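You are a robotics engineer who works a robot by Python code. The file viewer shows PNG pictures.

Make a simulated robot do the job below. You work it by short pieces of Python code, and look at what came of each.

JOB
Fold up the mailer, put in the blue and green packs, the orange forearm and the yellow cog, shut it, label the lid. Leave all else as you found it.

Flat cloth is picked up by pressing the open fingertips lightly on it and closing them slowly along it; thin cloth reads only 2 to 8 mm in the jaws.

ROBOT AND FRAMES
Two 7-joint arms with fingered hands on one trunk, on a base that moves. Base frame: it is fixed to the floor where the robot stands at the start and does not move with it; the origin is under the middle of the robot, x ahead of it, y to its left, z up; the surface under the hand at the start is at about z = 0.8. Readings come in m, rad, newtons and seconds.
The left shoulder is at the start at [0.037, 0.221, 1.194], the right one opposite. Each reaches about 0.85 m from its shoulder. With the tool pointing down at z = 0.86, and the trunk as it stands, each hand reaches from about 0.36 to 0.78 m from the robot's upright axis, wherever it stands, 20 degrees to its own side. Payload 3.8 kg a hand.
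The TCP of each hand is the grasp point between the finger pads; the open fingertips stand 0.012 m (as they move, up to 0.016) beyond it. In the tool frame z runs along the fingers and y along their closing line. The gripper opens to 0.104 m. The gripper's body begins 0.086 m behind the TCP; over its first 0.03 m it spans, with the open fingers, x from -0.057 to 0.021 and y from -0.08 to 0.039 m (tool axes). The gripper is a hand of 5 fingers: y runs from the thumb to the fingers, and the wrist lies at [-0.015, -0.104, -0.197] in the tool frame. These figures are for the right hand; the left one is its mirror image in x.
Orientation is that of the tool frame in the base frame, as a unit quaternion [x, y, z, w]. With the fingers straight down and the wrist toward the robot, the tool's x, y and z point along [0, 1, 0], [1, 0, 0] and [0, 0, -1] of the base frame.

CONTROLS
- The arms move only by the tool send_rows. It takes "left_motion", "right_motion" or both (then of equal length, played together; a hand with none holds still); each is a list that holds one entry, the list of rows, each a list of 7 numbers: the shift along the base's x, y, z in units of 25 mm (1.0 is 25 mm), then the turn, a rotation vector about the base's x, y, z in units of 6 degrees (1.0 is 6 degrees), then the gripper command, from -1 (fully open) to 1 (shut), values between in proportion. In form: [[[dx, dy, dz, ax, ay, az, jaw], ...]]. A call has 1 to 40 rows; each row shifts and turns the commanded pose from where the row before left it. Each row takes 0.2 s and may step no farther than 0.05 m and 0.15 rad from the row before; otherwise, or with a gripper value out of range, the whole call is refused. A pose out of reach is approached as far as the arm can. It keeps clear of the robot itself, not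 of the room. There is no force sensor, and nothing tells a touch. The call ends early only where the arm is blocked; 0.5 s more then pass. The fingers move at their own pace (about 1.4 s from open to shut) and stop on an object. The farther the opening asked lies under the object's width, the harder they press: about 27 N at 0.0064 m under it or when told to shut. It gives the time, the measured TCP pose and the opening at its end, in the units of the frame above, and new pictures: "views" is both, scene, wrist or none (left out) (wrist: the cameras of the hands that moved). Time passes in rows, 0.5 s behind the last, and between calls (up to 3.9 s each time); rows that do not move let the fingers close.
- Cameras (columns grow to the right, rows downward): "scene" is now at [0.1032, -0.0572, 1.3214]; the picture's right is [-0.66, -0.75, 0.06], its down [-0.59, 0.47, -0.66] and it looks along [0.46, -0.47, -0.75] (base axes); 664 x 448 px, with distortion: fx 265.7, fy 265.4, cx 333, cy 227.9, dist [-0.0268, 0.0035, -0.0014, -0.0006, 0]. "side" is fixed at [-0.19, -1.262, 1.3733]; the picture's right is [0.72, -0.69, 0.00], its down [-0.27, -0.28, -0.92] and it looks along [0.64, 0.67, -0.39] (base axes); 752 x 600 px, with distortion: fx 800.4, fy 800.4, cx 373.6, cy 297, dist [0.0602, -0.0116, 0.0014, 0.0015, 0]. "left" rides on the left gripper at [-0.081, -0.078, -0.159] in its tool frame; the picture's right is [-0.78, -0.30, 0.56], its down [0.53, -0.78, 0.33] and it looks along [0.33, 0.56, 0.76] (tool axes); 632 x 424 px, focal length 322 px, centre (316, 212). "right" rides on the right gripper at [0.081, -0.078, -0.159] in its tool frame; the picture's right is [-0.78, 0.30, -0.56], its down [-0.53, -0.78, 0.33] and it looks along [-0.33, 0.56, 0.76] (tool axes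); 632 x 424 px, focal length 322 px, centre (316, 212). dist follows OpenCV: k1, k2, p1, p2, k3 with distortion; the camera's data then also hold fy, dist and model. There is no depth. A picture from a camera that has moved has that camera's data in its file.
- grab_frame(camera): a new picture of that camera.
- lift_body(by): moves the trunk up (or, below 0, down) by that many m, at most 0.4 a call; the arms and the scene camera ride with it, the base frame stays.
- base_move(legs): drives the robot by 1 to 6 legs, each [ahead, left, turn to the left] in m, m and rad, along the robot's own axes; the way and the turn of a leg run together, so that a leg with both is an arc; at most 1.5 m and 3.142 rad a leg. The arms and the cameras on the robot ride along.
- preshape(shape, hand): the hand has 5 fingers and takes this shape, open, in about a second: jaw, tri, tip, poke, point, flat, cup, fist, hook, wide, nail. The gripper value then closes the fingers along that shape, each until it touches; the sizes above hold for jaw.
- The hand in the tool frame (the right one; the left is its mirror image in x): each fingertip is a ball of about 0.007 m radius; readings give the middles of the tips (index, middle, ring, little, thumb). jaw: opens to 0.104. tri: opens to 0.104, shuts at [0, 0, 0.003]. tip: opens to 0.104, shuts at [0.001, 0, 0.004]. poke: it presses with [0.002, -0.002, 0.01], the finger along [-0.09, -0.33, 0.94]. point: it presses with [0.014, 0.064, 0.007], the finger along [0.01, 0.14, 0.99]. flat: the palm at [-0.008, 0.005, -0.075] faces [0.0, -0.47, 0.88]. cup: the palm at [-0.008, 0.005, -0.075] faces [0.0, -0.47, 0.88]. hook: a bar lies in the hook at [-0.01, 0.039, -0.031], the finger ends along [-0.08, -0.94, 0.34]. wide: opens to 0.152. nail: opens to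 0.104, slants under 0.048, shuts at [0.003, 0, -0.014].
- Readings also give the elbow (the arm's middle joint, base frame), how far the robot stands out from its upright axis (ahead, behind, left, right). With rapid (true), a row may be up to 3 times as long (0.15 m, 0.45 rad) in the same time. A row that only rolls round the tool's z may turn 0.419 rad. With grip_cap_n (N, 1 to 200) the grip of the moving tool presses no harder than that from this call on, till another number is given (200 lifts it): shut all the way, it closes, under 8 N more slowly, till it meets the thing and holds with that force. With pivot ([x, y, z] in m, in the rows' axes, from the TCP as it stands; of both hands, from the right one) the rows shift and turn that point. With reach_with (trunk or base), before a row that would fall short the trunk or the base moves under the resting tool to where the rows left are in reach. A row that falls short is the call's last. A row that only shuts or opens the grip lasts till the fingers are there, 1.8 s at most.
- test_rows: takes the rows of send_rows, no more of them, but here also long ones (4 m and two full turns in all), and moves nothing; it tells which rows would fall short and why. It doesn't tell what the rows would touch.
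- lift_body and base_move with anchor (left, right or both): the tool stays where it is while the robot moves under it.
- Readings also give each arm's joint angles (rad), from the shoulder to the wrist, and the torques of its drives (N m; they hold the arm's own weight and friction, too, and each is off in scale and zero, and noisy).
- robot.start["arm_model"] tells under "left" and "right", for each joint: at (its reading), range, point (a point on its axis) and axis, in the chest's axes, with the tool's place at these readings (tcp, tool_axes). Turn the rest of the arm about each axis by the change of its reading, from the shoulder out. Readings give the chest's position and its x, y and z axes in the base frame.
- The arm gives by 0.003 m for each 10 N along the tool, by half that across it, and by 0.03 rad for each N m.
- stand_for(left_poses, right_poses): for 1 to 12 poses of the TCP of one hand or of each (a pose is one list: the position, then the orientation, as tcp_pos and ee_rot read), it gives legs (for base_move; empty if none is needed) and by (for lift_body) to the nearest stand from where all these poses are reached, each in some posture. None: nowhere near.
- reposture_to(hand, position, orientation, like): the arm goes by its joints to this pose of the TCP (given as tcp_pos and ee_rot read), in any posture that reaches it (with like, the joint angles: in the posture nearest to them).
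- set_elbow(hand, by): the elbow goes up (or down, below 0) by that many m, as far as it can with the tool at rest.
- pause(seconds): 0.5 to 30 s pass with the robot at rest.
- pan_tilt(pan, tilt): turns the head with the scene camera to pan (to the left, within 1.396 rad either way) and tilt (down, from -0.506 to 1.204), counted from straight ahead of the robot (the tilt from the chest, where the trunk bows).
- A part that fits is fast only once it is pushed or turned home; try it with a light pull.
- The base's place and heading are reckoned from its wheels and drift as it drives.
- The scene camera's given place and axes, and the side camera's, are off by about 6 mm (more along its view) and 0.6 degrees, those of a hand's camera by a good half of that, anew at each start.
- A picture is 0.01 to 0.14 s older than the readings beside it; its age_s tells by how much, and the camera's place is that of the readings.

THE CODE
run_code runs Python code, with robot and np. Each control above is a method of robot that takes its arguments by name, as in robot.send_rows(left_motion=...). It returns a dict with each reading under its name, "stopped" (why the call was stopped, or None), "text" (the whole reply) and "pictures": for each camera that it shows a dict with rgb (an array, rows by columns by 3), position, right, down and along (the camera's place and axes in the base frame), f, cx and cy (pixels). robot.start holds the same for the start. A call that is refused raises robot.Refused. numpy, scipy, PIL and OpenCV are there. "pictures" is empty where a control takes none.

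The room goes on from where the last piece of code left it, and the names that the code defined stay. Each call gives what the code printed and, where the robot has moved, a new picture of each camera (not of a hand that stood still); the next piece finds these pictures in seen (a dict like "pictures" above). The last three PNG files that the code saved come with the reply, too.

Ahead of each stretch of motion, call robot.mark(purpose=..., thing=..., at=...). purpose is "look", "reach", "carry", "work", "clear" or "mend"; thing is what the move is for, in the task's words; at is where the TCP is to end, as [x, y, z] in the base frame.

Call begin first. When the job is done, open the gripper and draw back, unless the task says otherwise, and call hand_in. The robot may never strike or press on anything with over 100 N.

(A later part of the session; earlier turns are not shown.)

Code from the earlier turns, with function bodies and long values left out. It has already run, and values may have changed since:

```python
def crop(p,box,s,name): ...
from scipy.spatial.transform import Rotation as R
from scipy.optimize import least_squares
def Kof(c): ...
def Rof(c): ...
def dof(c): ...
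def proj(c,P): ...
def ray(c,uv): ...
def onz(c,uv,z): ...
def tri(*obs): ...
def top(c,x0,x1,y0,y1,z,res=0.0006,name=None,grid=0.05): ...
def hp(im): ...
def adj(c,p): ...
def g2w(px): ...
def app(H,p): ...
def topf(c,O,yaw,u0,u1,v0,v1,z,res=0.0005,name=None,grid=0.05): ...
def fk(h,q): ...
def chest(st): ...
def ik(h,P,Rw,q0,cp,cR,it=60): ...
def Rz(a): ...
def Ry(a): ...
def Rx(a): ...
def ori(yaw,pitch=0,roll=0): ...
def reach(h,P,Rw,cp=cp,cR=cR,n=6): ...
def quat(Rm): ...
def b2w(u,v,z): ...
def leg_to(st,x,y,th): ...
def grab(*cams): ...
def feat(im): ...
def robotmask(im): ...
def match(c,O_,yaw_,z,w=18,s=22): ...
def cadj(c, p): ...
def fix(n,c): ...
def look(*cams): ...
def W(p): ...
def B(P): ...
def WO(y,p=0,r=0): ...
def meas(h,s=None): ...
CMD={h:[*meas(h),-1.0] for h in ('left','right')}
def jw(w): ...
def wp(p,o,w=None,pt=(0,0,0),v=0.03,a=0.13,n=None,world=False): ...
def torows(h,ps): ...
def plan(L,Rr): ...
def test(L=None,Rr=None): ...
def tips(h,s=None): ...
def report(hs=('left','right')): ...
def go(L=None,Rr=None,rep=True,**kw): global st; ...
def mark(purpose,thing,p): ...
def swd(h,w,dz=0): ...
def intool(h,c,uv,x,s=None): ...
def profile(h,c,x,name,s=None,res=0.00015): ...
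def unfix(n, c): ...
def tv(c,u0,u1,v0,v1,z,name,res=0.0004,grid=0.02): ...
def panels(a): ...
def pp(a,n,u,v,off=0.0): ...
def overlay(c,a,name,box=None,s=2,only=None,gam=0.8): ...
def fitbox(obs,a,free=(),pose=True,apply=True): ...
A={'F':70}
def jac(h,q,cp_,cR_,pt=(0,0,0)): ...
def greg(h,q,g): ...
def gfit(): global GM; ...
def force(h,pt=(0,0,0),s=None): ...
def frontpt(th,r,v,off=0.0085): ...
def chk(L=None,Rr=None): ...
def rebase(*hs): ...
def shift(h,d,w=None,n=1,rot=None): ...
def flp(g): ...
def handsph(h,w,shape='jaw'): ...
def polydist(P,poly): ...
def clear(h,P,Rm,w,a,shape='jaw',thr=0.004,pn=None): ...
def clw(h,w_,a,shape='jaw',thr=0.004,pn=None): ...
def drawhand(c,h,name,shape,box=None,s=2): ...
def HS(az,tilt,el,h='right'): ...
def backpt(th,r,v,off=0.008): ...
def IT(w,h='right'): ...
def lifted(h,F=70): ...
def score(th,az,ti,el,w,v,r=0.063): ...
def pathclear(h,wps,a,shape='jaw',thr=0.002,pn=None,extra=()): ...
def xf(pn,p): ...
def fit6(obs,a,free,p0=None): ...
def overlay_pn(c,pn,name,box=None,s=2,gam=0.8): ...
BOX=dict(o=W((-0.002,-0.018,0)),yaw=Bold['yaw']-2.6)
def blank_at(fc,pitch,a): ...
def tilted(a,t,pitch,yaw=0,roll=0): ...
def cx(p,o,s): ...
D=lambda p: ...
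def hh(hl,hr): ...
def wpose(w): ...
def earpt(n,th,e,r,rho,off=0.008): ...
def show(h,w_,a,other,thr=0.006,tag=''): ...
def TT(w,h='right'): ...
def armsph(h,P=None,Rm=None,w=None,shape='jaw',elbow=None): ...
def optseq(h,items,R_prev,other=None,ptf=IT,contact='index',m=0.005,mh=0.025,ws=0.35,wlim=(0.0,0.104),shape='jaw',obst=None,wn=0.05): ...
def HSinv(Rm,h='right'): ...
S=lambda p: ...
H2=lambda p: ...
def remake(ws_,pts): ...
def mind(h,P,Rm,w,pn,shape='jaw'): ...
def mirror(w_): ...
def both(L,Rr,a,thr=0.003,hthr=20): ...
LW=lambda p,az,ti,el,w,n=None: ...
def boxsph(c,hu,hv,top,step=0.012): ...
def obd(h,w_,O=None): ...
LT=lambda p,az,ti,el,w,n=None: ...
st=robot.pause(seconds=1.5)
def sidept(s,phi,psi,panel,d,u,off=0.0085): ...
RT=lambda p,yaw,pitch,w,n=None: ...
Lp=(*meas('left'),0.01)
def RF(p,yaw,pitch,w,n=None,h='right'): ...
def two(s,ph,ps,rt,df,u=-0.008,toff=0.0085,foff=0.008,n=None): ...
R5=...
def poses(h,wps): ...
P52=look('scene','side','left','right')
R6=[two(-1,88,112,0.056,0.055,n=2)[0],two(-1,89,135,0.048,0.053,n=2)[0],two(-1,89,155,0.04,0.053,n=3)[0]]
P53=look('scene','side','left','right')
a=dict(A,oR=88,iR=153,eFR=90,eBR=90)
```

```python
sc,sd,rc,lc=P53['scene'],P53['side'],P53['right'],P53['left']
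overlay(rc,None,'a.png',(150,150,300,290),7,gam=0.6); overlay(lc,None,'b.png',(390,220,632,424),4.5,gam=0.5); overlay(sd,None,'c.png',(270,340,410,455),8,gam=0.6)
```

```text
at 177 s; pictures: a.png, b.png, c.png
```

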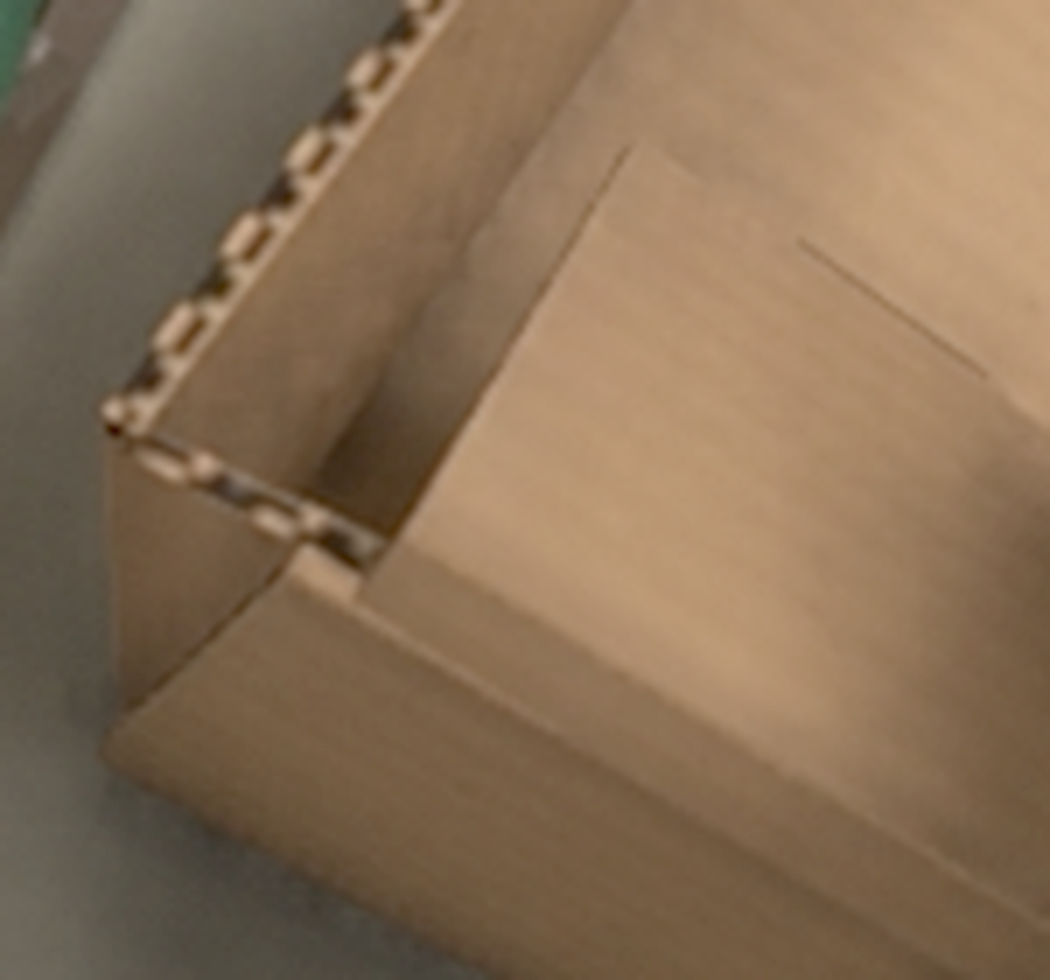

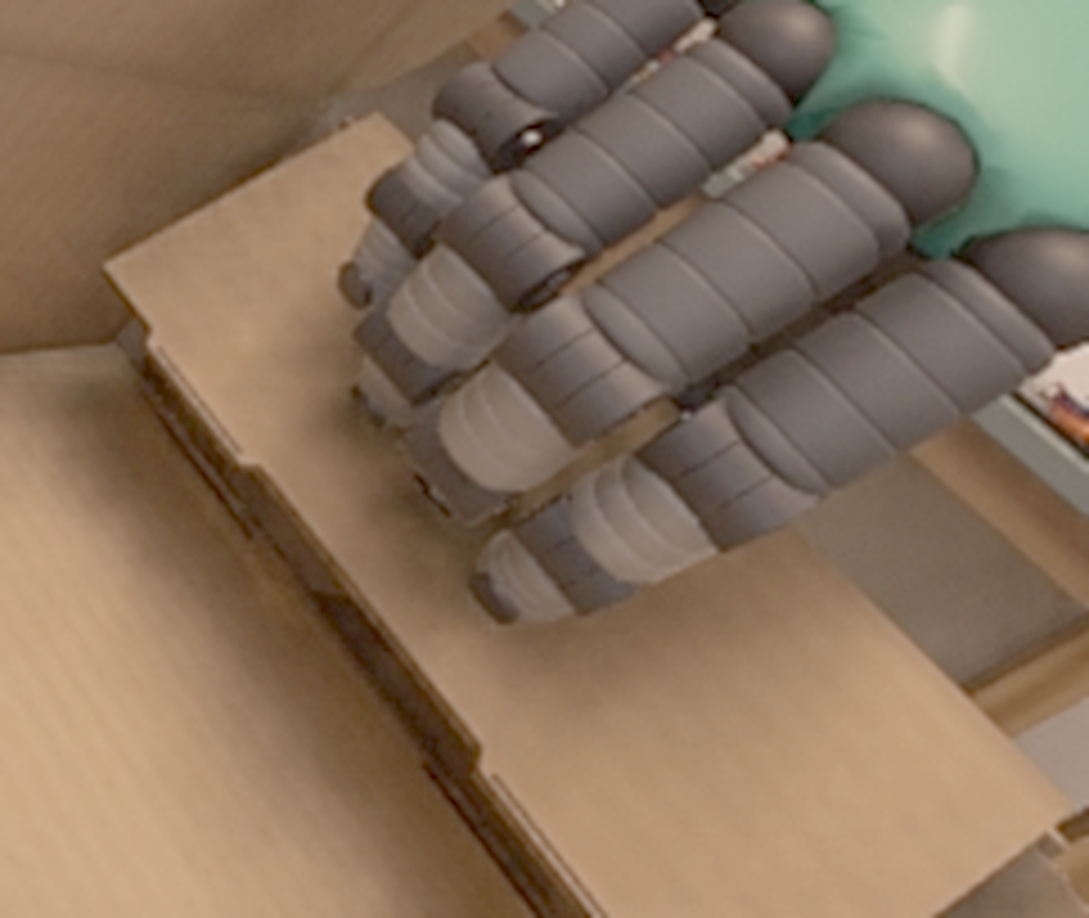

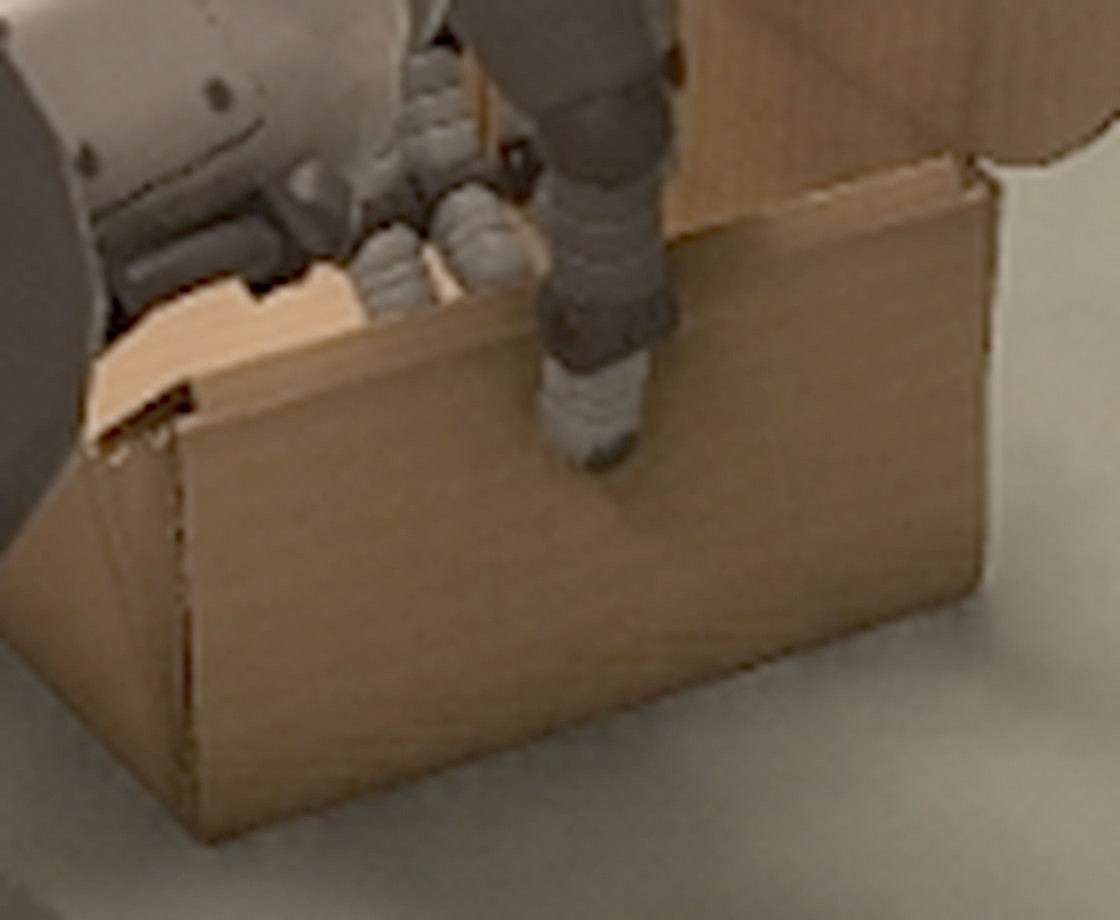

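```python
def pose2(th,ix,h='right',n=None,roll=0):
    """pose from the thumb tip and the index tip (box frame)"""
    th=np.array(th,float); ix=np.array(ix,float); d=ix-th; Ld=np.linalg.norm(d); w=np.sqrt(Ld**2-0.006**2)-0.015
    t=np.array(IT(w,h))-TT(w)
    s_=least_squares(lambda p:ori(p[0],p[1])@R.from_rotvec([0,np.radians(roll),0]).as_matrix()@t-d,[np.degrees(np.arctan2(d[1],d[0])),20])
    Rm=WO(*s_.x)@R.from_rotvec([0,np.radians(roll),0]).as_matrix()
    return wp(th,Rm,min(w,0.104),pt=TT(w),n=n),s_.x.round(0),round(w,3)
ixp=lambda u,ps=84,d=0.06: sidept(-1,87,ps,'i',d,u,0.008)
M=[pose2((-0.012,-0.129,0.062),ixp(-0.018,92,0.058),n=3),pose2((-0.06,-0.135,0.062),ixp(-0.025)),pose2((-0.096,-0.127,0.062),ixp(-0.032)),pose2((-0.107,-0.098,0.062),ixp(-0.026)),pose2((-0.1,-0.068,0.062),ixp(-0.016))]
Mp=[pose2((-0.0815,-0.066,0.062),ixp(-0.014),n=3)]
aM=dict(A,oR=87,iR=84,eFR=88,eBR=88,F=80)
for m_ in M+Mp: print(m_[1:]); show('right',m_[0],aM,Lp,thr=0.004)
both(None,[m_[0] for m_ in M],aM,thr=0.0015); chk(None,[m_[0] for m_ in M+Mp])
```

```text
(array([90., 22.]), np.float64(0.061))
 [-0.012 -0.129  0.062] 0.472 (127, 'thumb_tip', 'ring_tip') {'oR:thumb_tip': 0, 'sR:thumb_tip': 4, 'iR:ring_tip': -5, 'iR:middle_tip': -7, 'iR:index_tip': -8}
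(array([61., 24.]), np.float64(0.077))
 [-0.06  -0.135  0.062] 0.379 (144, 'thumb_tip', 'middle_tip') {'iR:middle_tip': 1, 'iR:index_tip': 1}
(array([44., 22.]), np.float64(0.086))
 [-0.096 -0.127  0.062] 0.322 (150, 'thumb_tip', 'index_tip') {'iR:middle_tip': 2, 'iR:index_tip': 1}
(array([22., 23.]), np.float64(0.082))
 [-0.107 -0.098  0.062] 0.293 (146, 'thumb_tip', 'index_tip') {'iR:middle_tip': 2, 'iR:index_tip': 1}
(array([ 3., 24.]), np.float64(0.077))
 [-0.1   -0.068  0.062] 0.303 (141, 'thumb_tip', 'index_tip') {'iR:middle_tip': 2, 'iR:index_tip': 1}
(array([ 2., 29.]), np.float64(0.062))
 [-0.082 -0.066  0.062] 0.316 (140, 'thumb_tip', 'index_tip') {'F:thumb': -7, 'F:thumb_tip': -8, 'iR:middle_tip': 2, 'iR:index_tip': 1}
0  L {} R {'oR:thumb': -1, 'oR:thumb_tip': -1, 'sR:thumb': 0, 'iR:middle': -7, 'iR:index': -8, 'iR:little': -6, 'iR:ring': -7}
1  L {} R {'oR:thumb': 1, 'oR:thumb_tip': -1, 'iR:index': -8, 'iR:little': -5, 'iR:ring': -6, 'iR:middle': -7, 'iR:little_tip': -4}
2  L {} R {'oR:thumb_tip': 0, 'iR:index': -8, 'iR:index_tip': -1, 'iR:ring_tip': -3, 'iR:middle_tip': 0, 'iR:ring': -5, 'iR:middle': -7, 'iR:little_tip': -6}
3  L {} R {'oR:thumb_tip': 0, 'iR:ring_tip': -5, 'iR:middle_tip': -7, 'iR:index_tip': -8}
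4  L {} R {'iR:ring_tip': -3, 'iR:middle_tip': -7, 'iR:index_tip': -6}
5  L {} R {'iR:ring_tip': 0, 'iR:middle_tip': -4, 'iR:index_tip': -4}
6  L {} R {'iR:middle_tip': -2, 'iR:index_tip': -2}
7  L {} R {'iR:middle_tip': 1, 'iR:index_tip': 1}
8  L {} R {'iR:middle_tip': 1, 'iR:index_tip': 1}
9  L {} R {'iR:middle_tip': 1, 'iR:index_tip': 1}
10  L {} R {'iR:index_tip': 1}
11  L {} R {'iR:index_tip': 1}
12  L {} R {'iR:index_tip': 1}
13  L {} R {'iR:index_tip': 1}
14  L {} R {'iR:index_tip': 1}
15  L {} R {'iR:index_tip': 1}
16  L {} R {'iR:index_tip': 1}
20 rows: ok
at 177 s; pictures: scene, side
```

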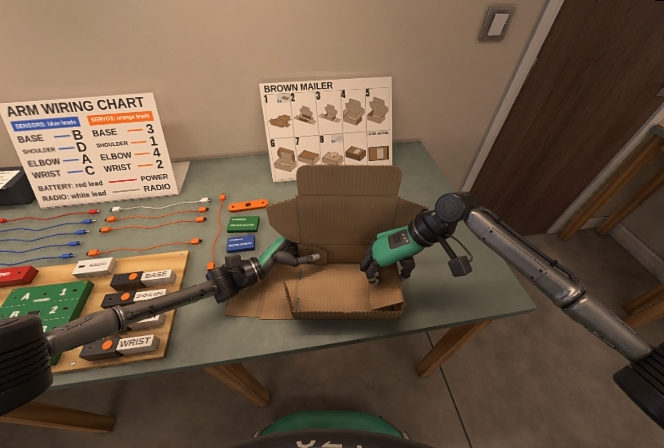

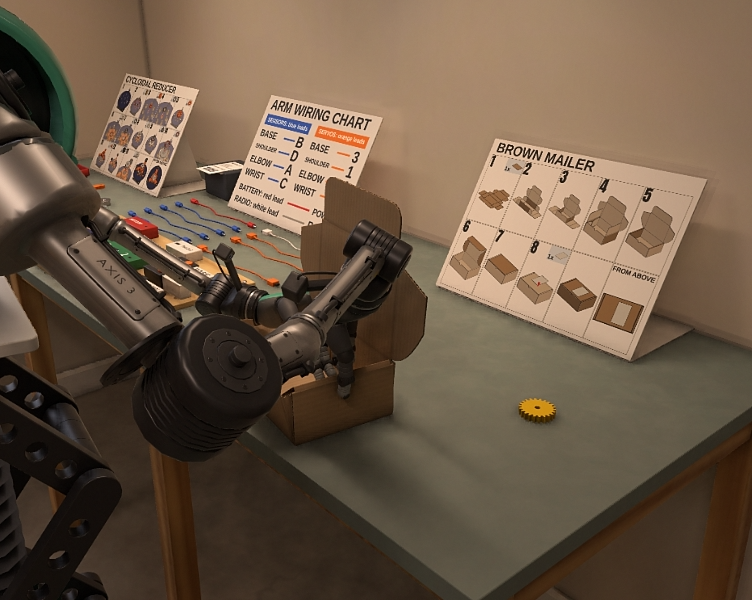

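```python
mark('mend','front wall (set it upright)',M[-1][0]); go(None,[m_[0] for m_ in M]); print(force('left'),force('right',TT(0.03))); report(('left',))
P54=look('scene','side','left','right')
overlay(P54['scene'],aM,'a.png',(270,200,450,330),6); overlay(P54['left'],aM,'b.png'); overlay(P54['side'],aM,'c.png',(180,270,450,460),4)
```

```text
right tcp [-0.0584 -0.064   0.0835] err mm [0.3 2.1 0.1] deg 0.5 w 0.0564 
   index [-0.0246 -0.056   0.0933] thumb [-0.083  -0.0654  0.0678] elbow [-0.52 -0.25  0.19] 
   q [-0.494, 0.276, -0.457, 2.327, -0.599, -0.794, 0.674] tau [1.75, 0.32, 0.39, 4.72, -0.38, 1.14, 0.01]
(array([-0.2,  1.2,  9.4]), array([ 0.07,  0.22,  0.12,  0.26, -0.03, -0.02, -0.06])) (array([-5. , -0.7,  4. ]), array([-0.03, -0.13,  0.34,  0.11,  0.12,  0.03, -0.09]))
left tcp [0.0715 0.0667 0.0429] err mm [2.1 0.5 2.2] deg 0.4 w 0.0096 
   index [0.0831 0.0609 0.0512] thumb [0.0637 0.0658 0.0436] elbow [-0.24  0.41  0.26] 
   q [0.682, 0.672, -1.379, 1.213, 0.407, 0.595, 1.749] tau [7.59, 3.81, 3.14, 1.84, -0.47, -0.61, -0.26]
at 182 s; pictures: scene, right, side, a.png, b.png, c.png
```

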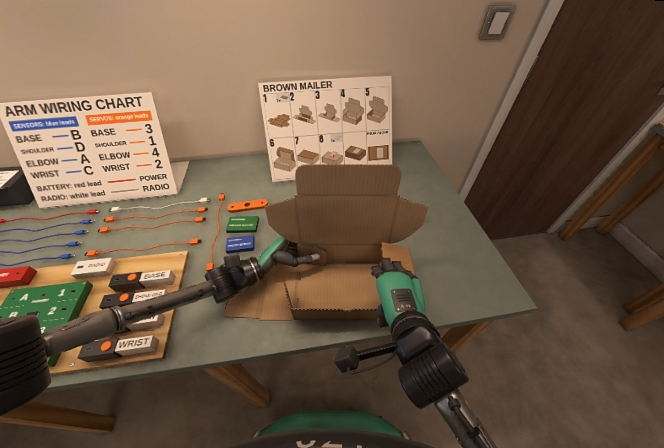

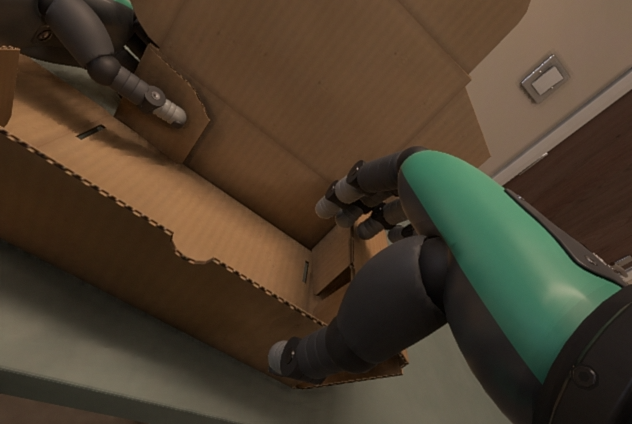

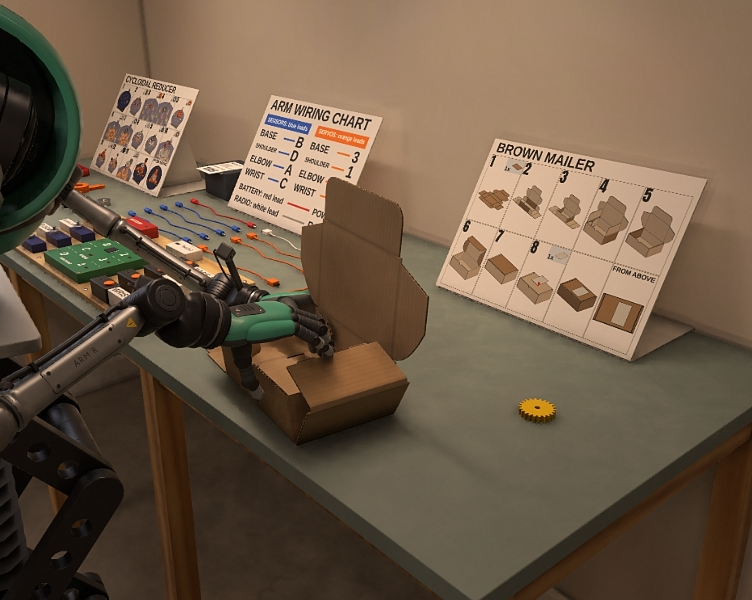

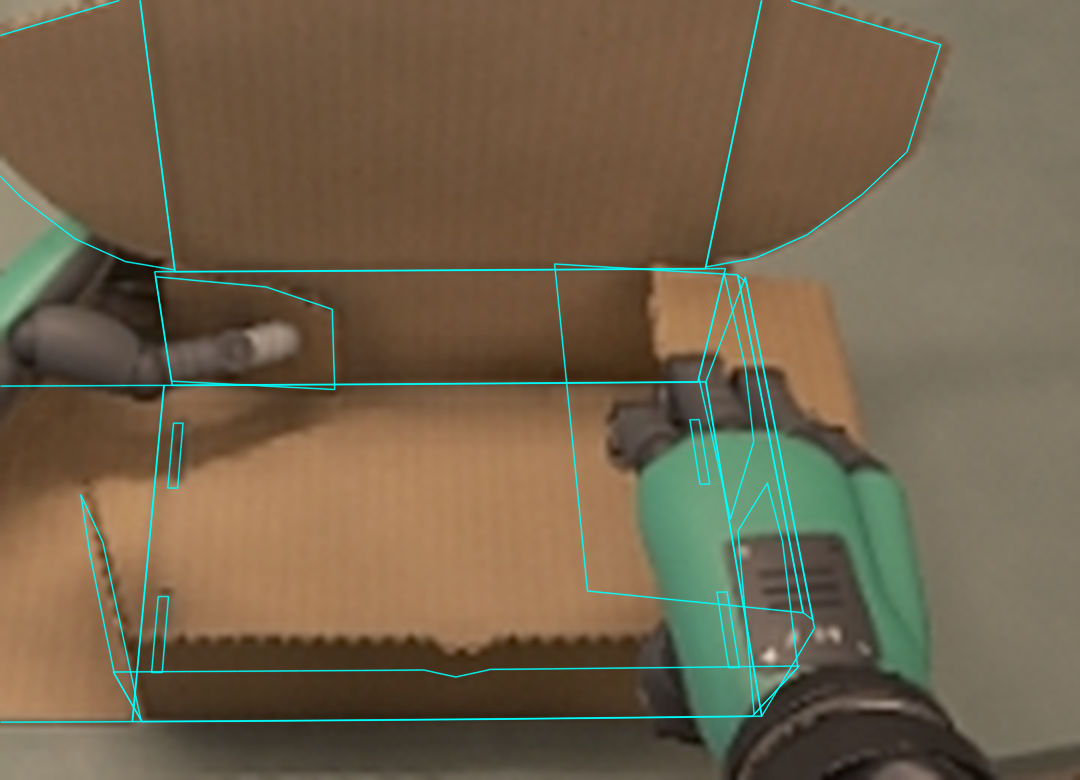

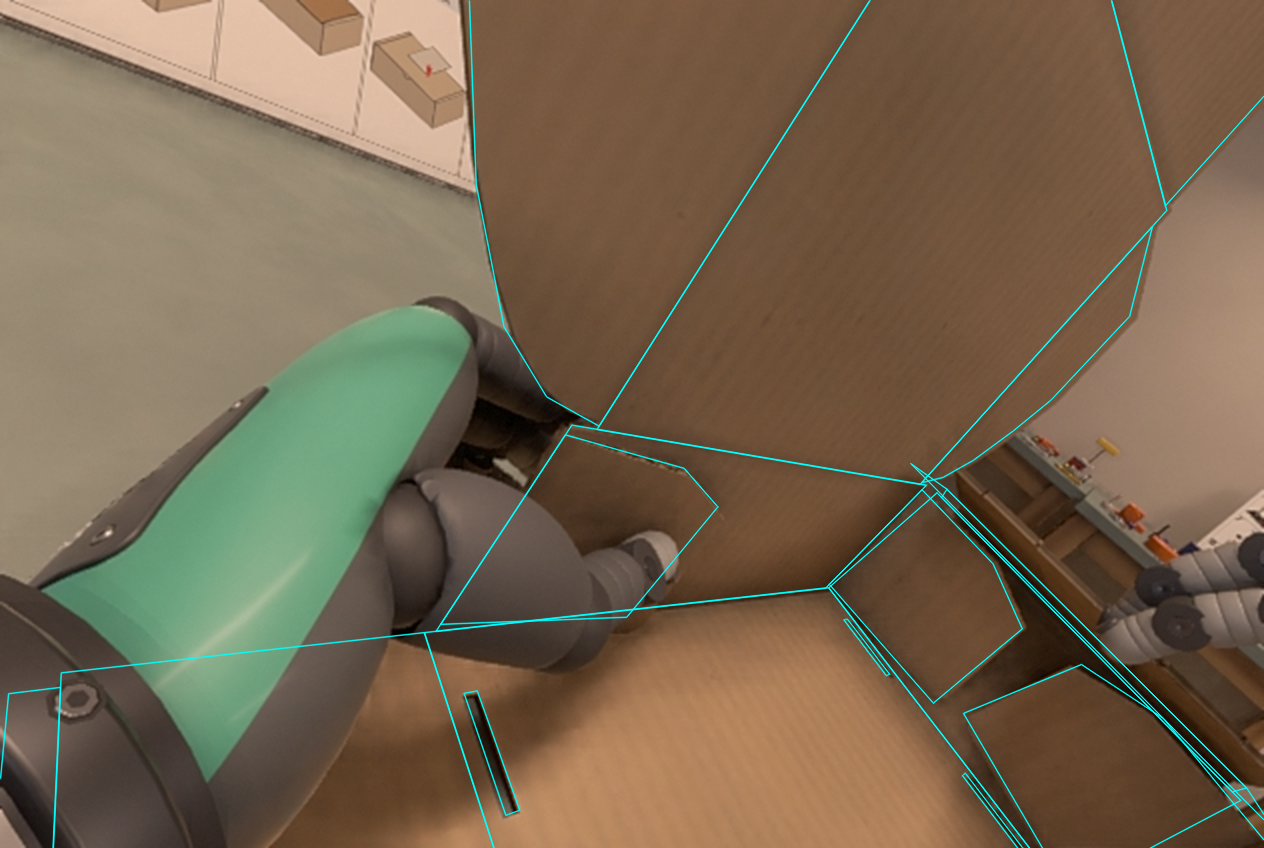

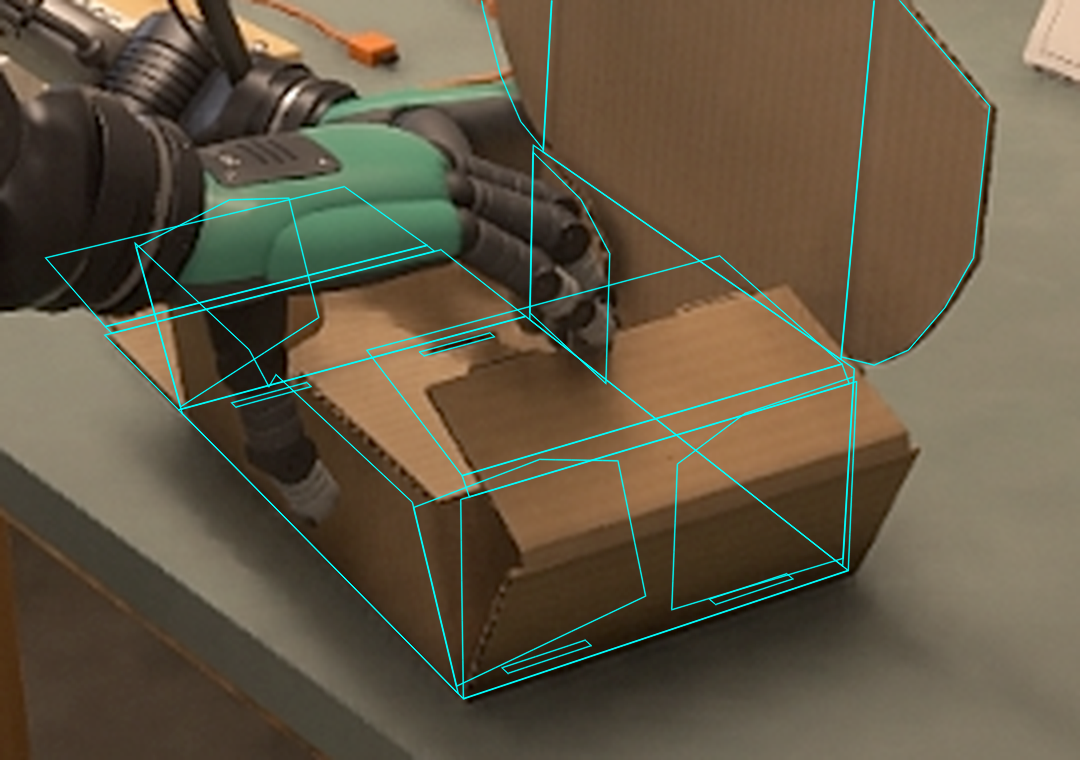

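```python
print(np.array(st['right_fingertips']),CMD['right'][2],(1-CMD['right'][2])/2*0.104)
st=robot.pause(seconds=1.0); print(np.array(st['right_fingertips']),st['right_grip_width']); print(tips('right')); print(force('right',TT(0.06)))
P55=look('scene','side','left','right'); sc,sd,rc,lc=P55['scene'],P55['side'],P55['right'],P55['left']
aM=dict(A,oR=55,iR=105,eFR=87,eBR=85,F=89)
overlay(sd,aM,'c.png',(180,270,450,460),4); overlay(rc,aM,'b.png')
```

```text
[[ 0.0063  0.0352  0.0053]
 [-0.0107  0.0402  0.0026]
 [-0.0274  0.0467 -0.0001]
 [-0.0433  0.0469 -0.0145]
 [-0.0003 -0.0289  0.0041]] -0.47672746350771145 0.076789828102401
[[ 0.0057  0.0448  0.0042]
 [-0.0113  0.0445  0.0044]
 [-0.0268  0.0458  0.0001]
 [-0.0433  0.0469 -0.0145]
 [ 0.0002 -0.0458  0.0029]] 0.0776
[[-0.0159 -0.0566  0.0985]
 [-0.0152 -0.0735  0.0982]
 [-0.0151 -0.0891  0.1025]
 [-0.0193 -0.1059  0.1162]
 [-0.0985 -0.066   0.0622]]
(array([-3.4, -0.5,  4. ]), array([-0.22, -0.79,  0.22,  0.01,  0.03,  0.  , -0.02]))
at 183 s; pictures: scene, side, c.png, b.png
```

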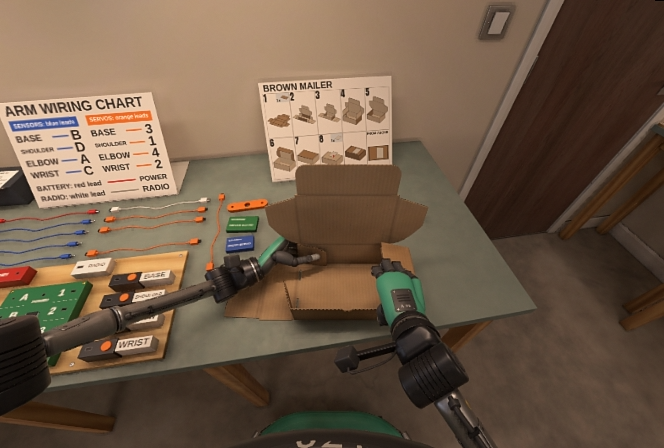

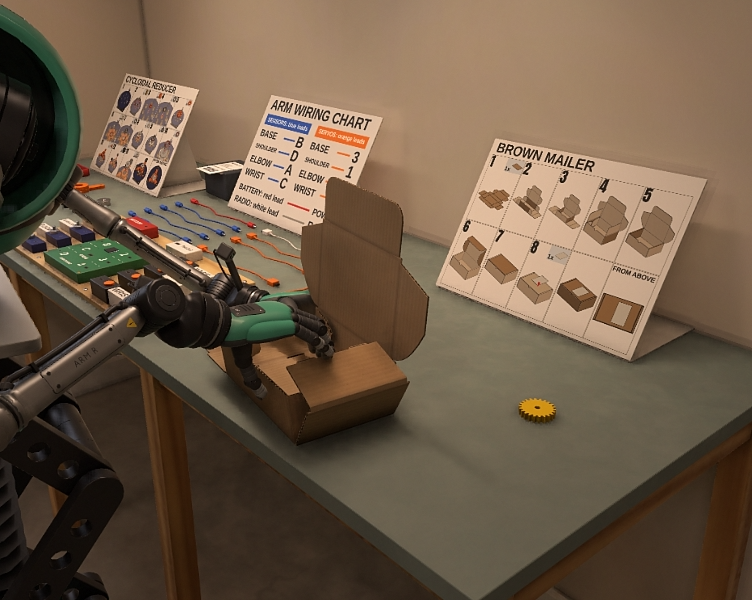

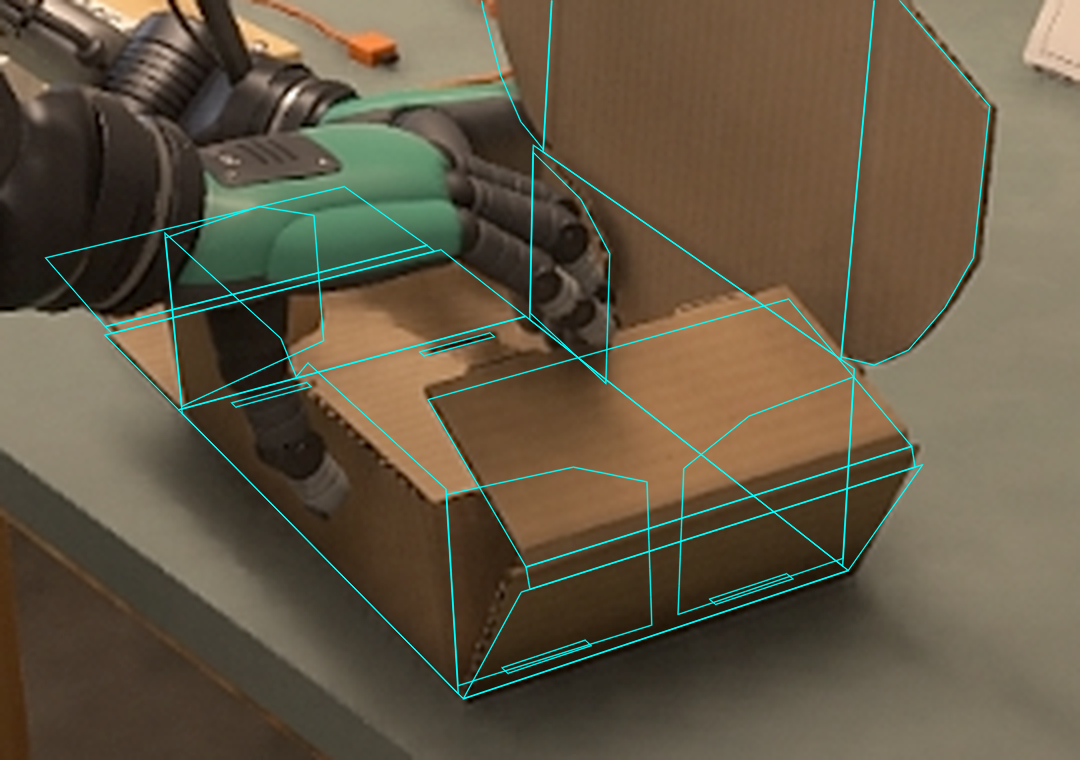

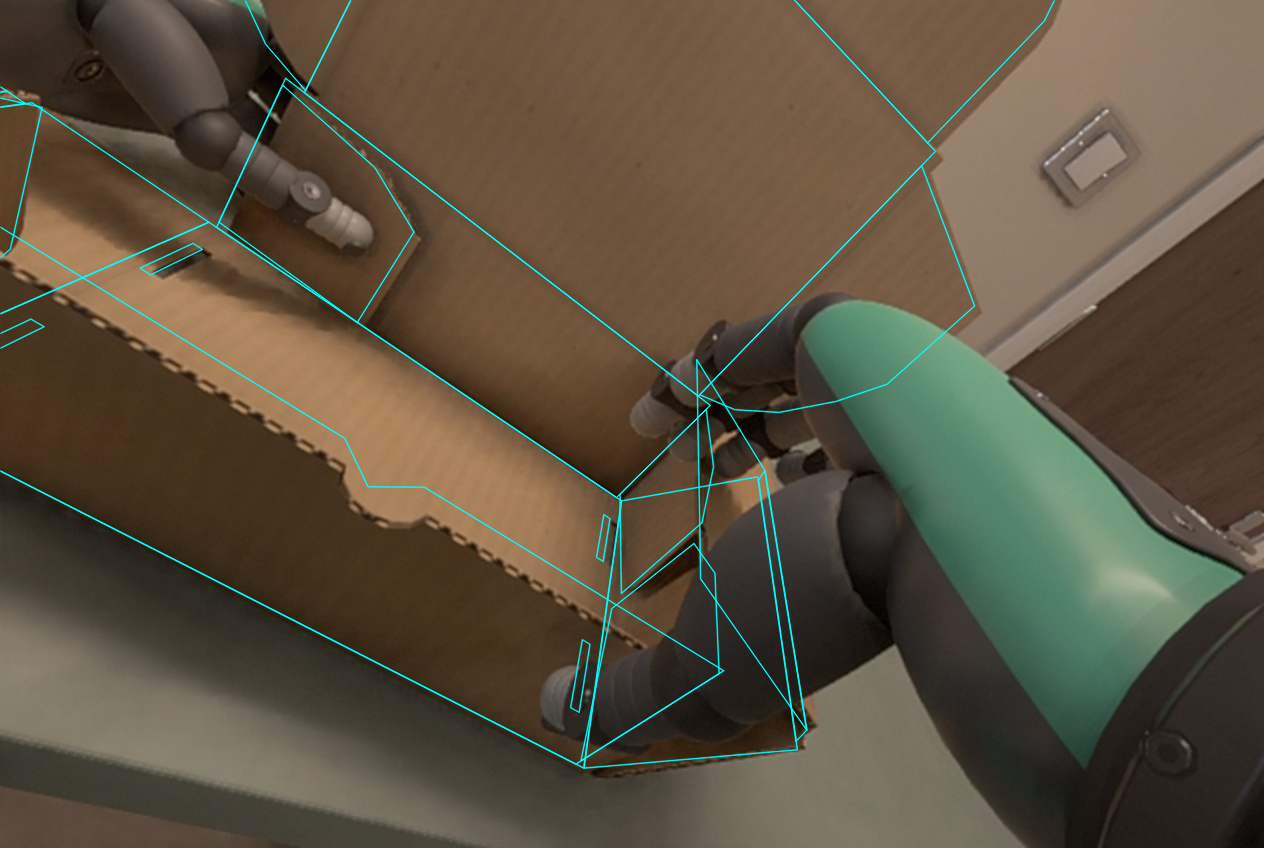

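```python
def pose3(th,ixdir,tilt,w=0.0768,h='right',n=None):
    """thumb tip at th, index toward ixdir, given tilt"""
    th=np.array(th,float); d=np.array(ixdir,float)-th; t=np.array(IT(w,h))-TT(w); d=d/np.linalg.norm(d)*np.linalg.norm(t); Z=Rz(BOX['yaw'])
    s_=least_squares(lambda p:Z.T@HS(p[0],tilt,p[1],h)@t-d,[70,0]); w_=wp(th,HS(s_.x[0],tilt,s_.x[1],h),w,pt=TT(w),n=n); w_['j']=CMD[h][2] if abs(w-(1-CMD[h][2])/2*0.104)<0.001 else w_['j']
    return w_,s_.x.round(0),(th+d).round(3)
print(HSinv(CMD['right'][1]))
N=[(pose3((-0.098,-0.085,0.062),(-0.022,-0.115,0.108),62),57,85),(pose3((-0.097,-0.098,0.06),(-0.035,-0.165,0.086),48),56,80),(pose3((-0.094,-0.104,0.06),(-0.036,-0.176,0.054),38),56,80),
   (pose3((-0.085,-0.099,0.06),(-0.008,-0.149,0.056),36),73,80),(pose3((-0.081,-0.092,0.06),(0.004,-0.1245,0.06),36),91,80)]
for m_,ph,ps in N: print(m_[1:]); show('right',m_[0],dict(A,F=85 if ph<60 else 90,oR=ph,iR=ps,eFR=88,eBR=88),Lp,thr=0.004)
chk(None,[m_[0][0] for m_ in N])
```

```text
[ 3. 66. 90.]
(array([-21.,  86.]), array([-0.023, -0.114,  0.107]))
 [-0.098 -0.085  0.062] 0.325 (193, 'thumb_tip', 'index_tip') {'iR:index': 3, 'iR:index_tip': -6, 'iR:middle_tip': 2}
(array([23., 21.]), array([-0.037, -0.163,  0.085]))
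 [-0.097 -0.098  0.06 ] 0.309 (212, 'thumb_tip', 'thumb_tip') {}
(array([41., -8.]), array([-0.036, -0.175,  0.054]))
 [-0.094 -0.104  0.06 ] 0.312 (215, 'thumb_tip', 'thumb_tip') {}
(array([58., -6.]), array([-0.008, -0.149,  0.056]))
 [-0.085 -0.099  0.06 ] 0.333 (205, 'thumb_tip', 'thumb_tip') {'F:thumb_tip': 2}
(array([68., -3.]), array([ 0.005, -0.125,  0.06 ]))
 [-0.081 -0.092  0.06 ] 0.351 (185, 'thumb_tip', 'index_tip') {'F:thumb': 2, 'F:thumb_tip': -2, 'eFR:thumb': 4, 'eBR:index_tip': 2, 'oR:index_tip': 2}
19 rows: ok
at 183 s; pictures: scene, side
```

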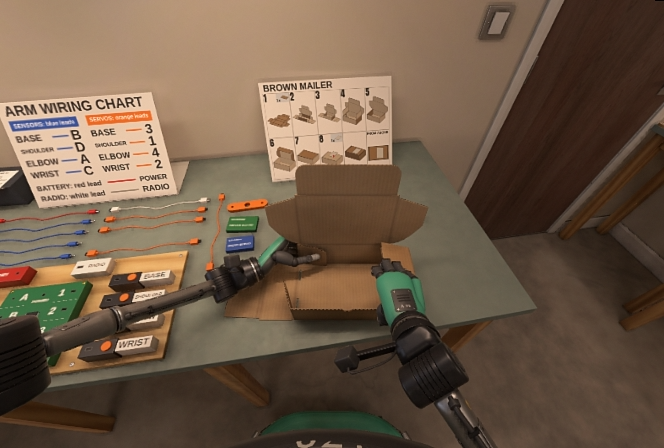

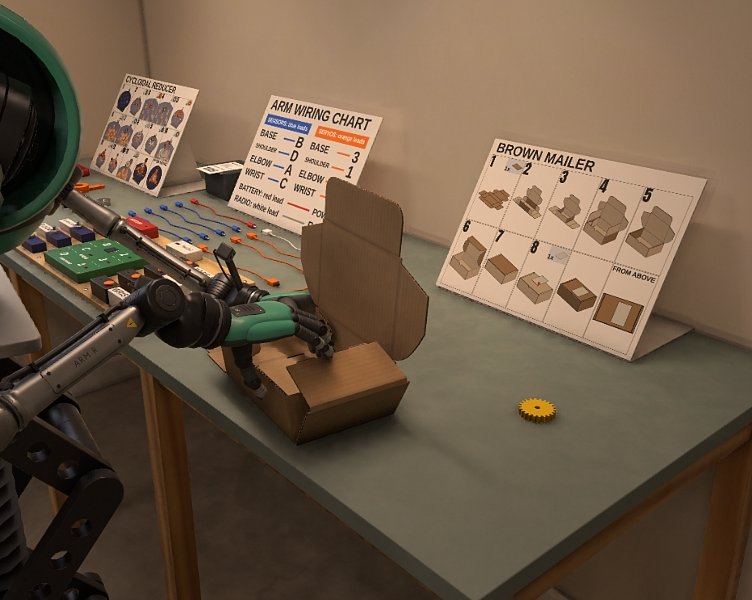

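```python
NW=[m_[0][0] for m_ in N]; NW[3]['n']=3; NW[4]['n']=3
mark('mend','right side wall and front wall (set upright)',NW[-1]); go(None,NW); print(force('left'),force('right',TT(0.03))); report(('left',))
P56=look('scene','side','left','right')
aM=dict(A,oR=89,iR=80,eFR=90,eBR=90,F=89)
overlay(P56['scene'],aM,'a.png',(270,200,450,330),6); overlay(P56['left'],aM,'b.png'); overlay(P56['right'],aM,'c.png')
```

```text
right tcp [-0.0403 -0.1162  0.0608] err mm [-0.9 -3.5  1.3] deg 0.2 w 0.0697 
   index [-0.0005 -0.1266  0.0628] thumb [-0.0779 -0.0987  0.0587] elbow [-0.45 -0.41  0.27] 
   q [-0.408, 0.885, -0.342, 2.145, -0.051, -0.356, 1.88] tau [4.69, 5.72, 2.52, 3.64, -0.01, 1.45, 0.11]
(array([1.5, 2.1, 8.3]), array([ 0.66, -0.14, -0.3 , -0.39, -0.07,  0.05, -0.02])) (array([-6.1, -5.7,  3.7]), array([ 0.01,  0.53,  0.22, -1.21,  0.26,  0.24,  0.03]))
left tcp [0.072  0.0668 0.0437] err mm [2.6 0.6 3. ] deg 0.4 w 0.0099 
   index [0.0826 0.0612 0.0527] thumb [0.0653 0.0651 0.0423] elbow [-0.24  0.41  0.26] 
   q [0.681, 0.67, -1.379, 1.208, 0.407, 0.597, 1.747] tau [8.0, 2.51, 2.4, 2.21, -0.64, -0.13, -0.19]
at 187 s; pictures: scene, right, side, a.png, b.png, c.png
```

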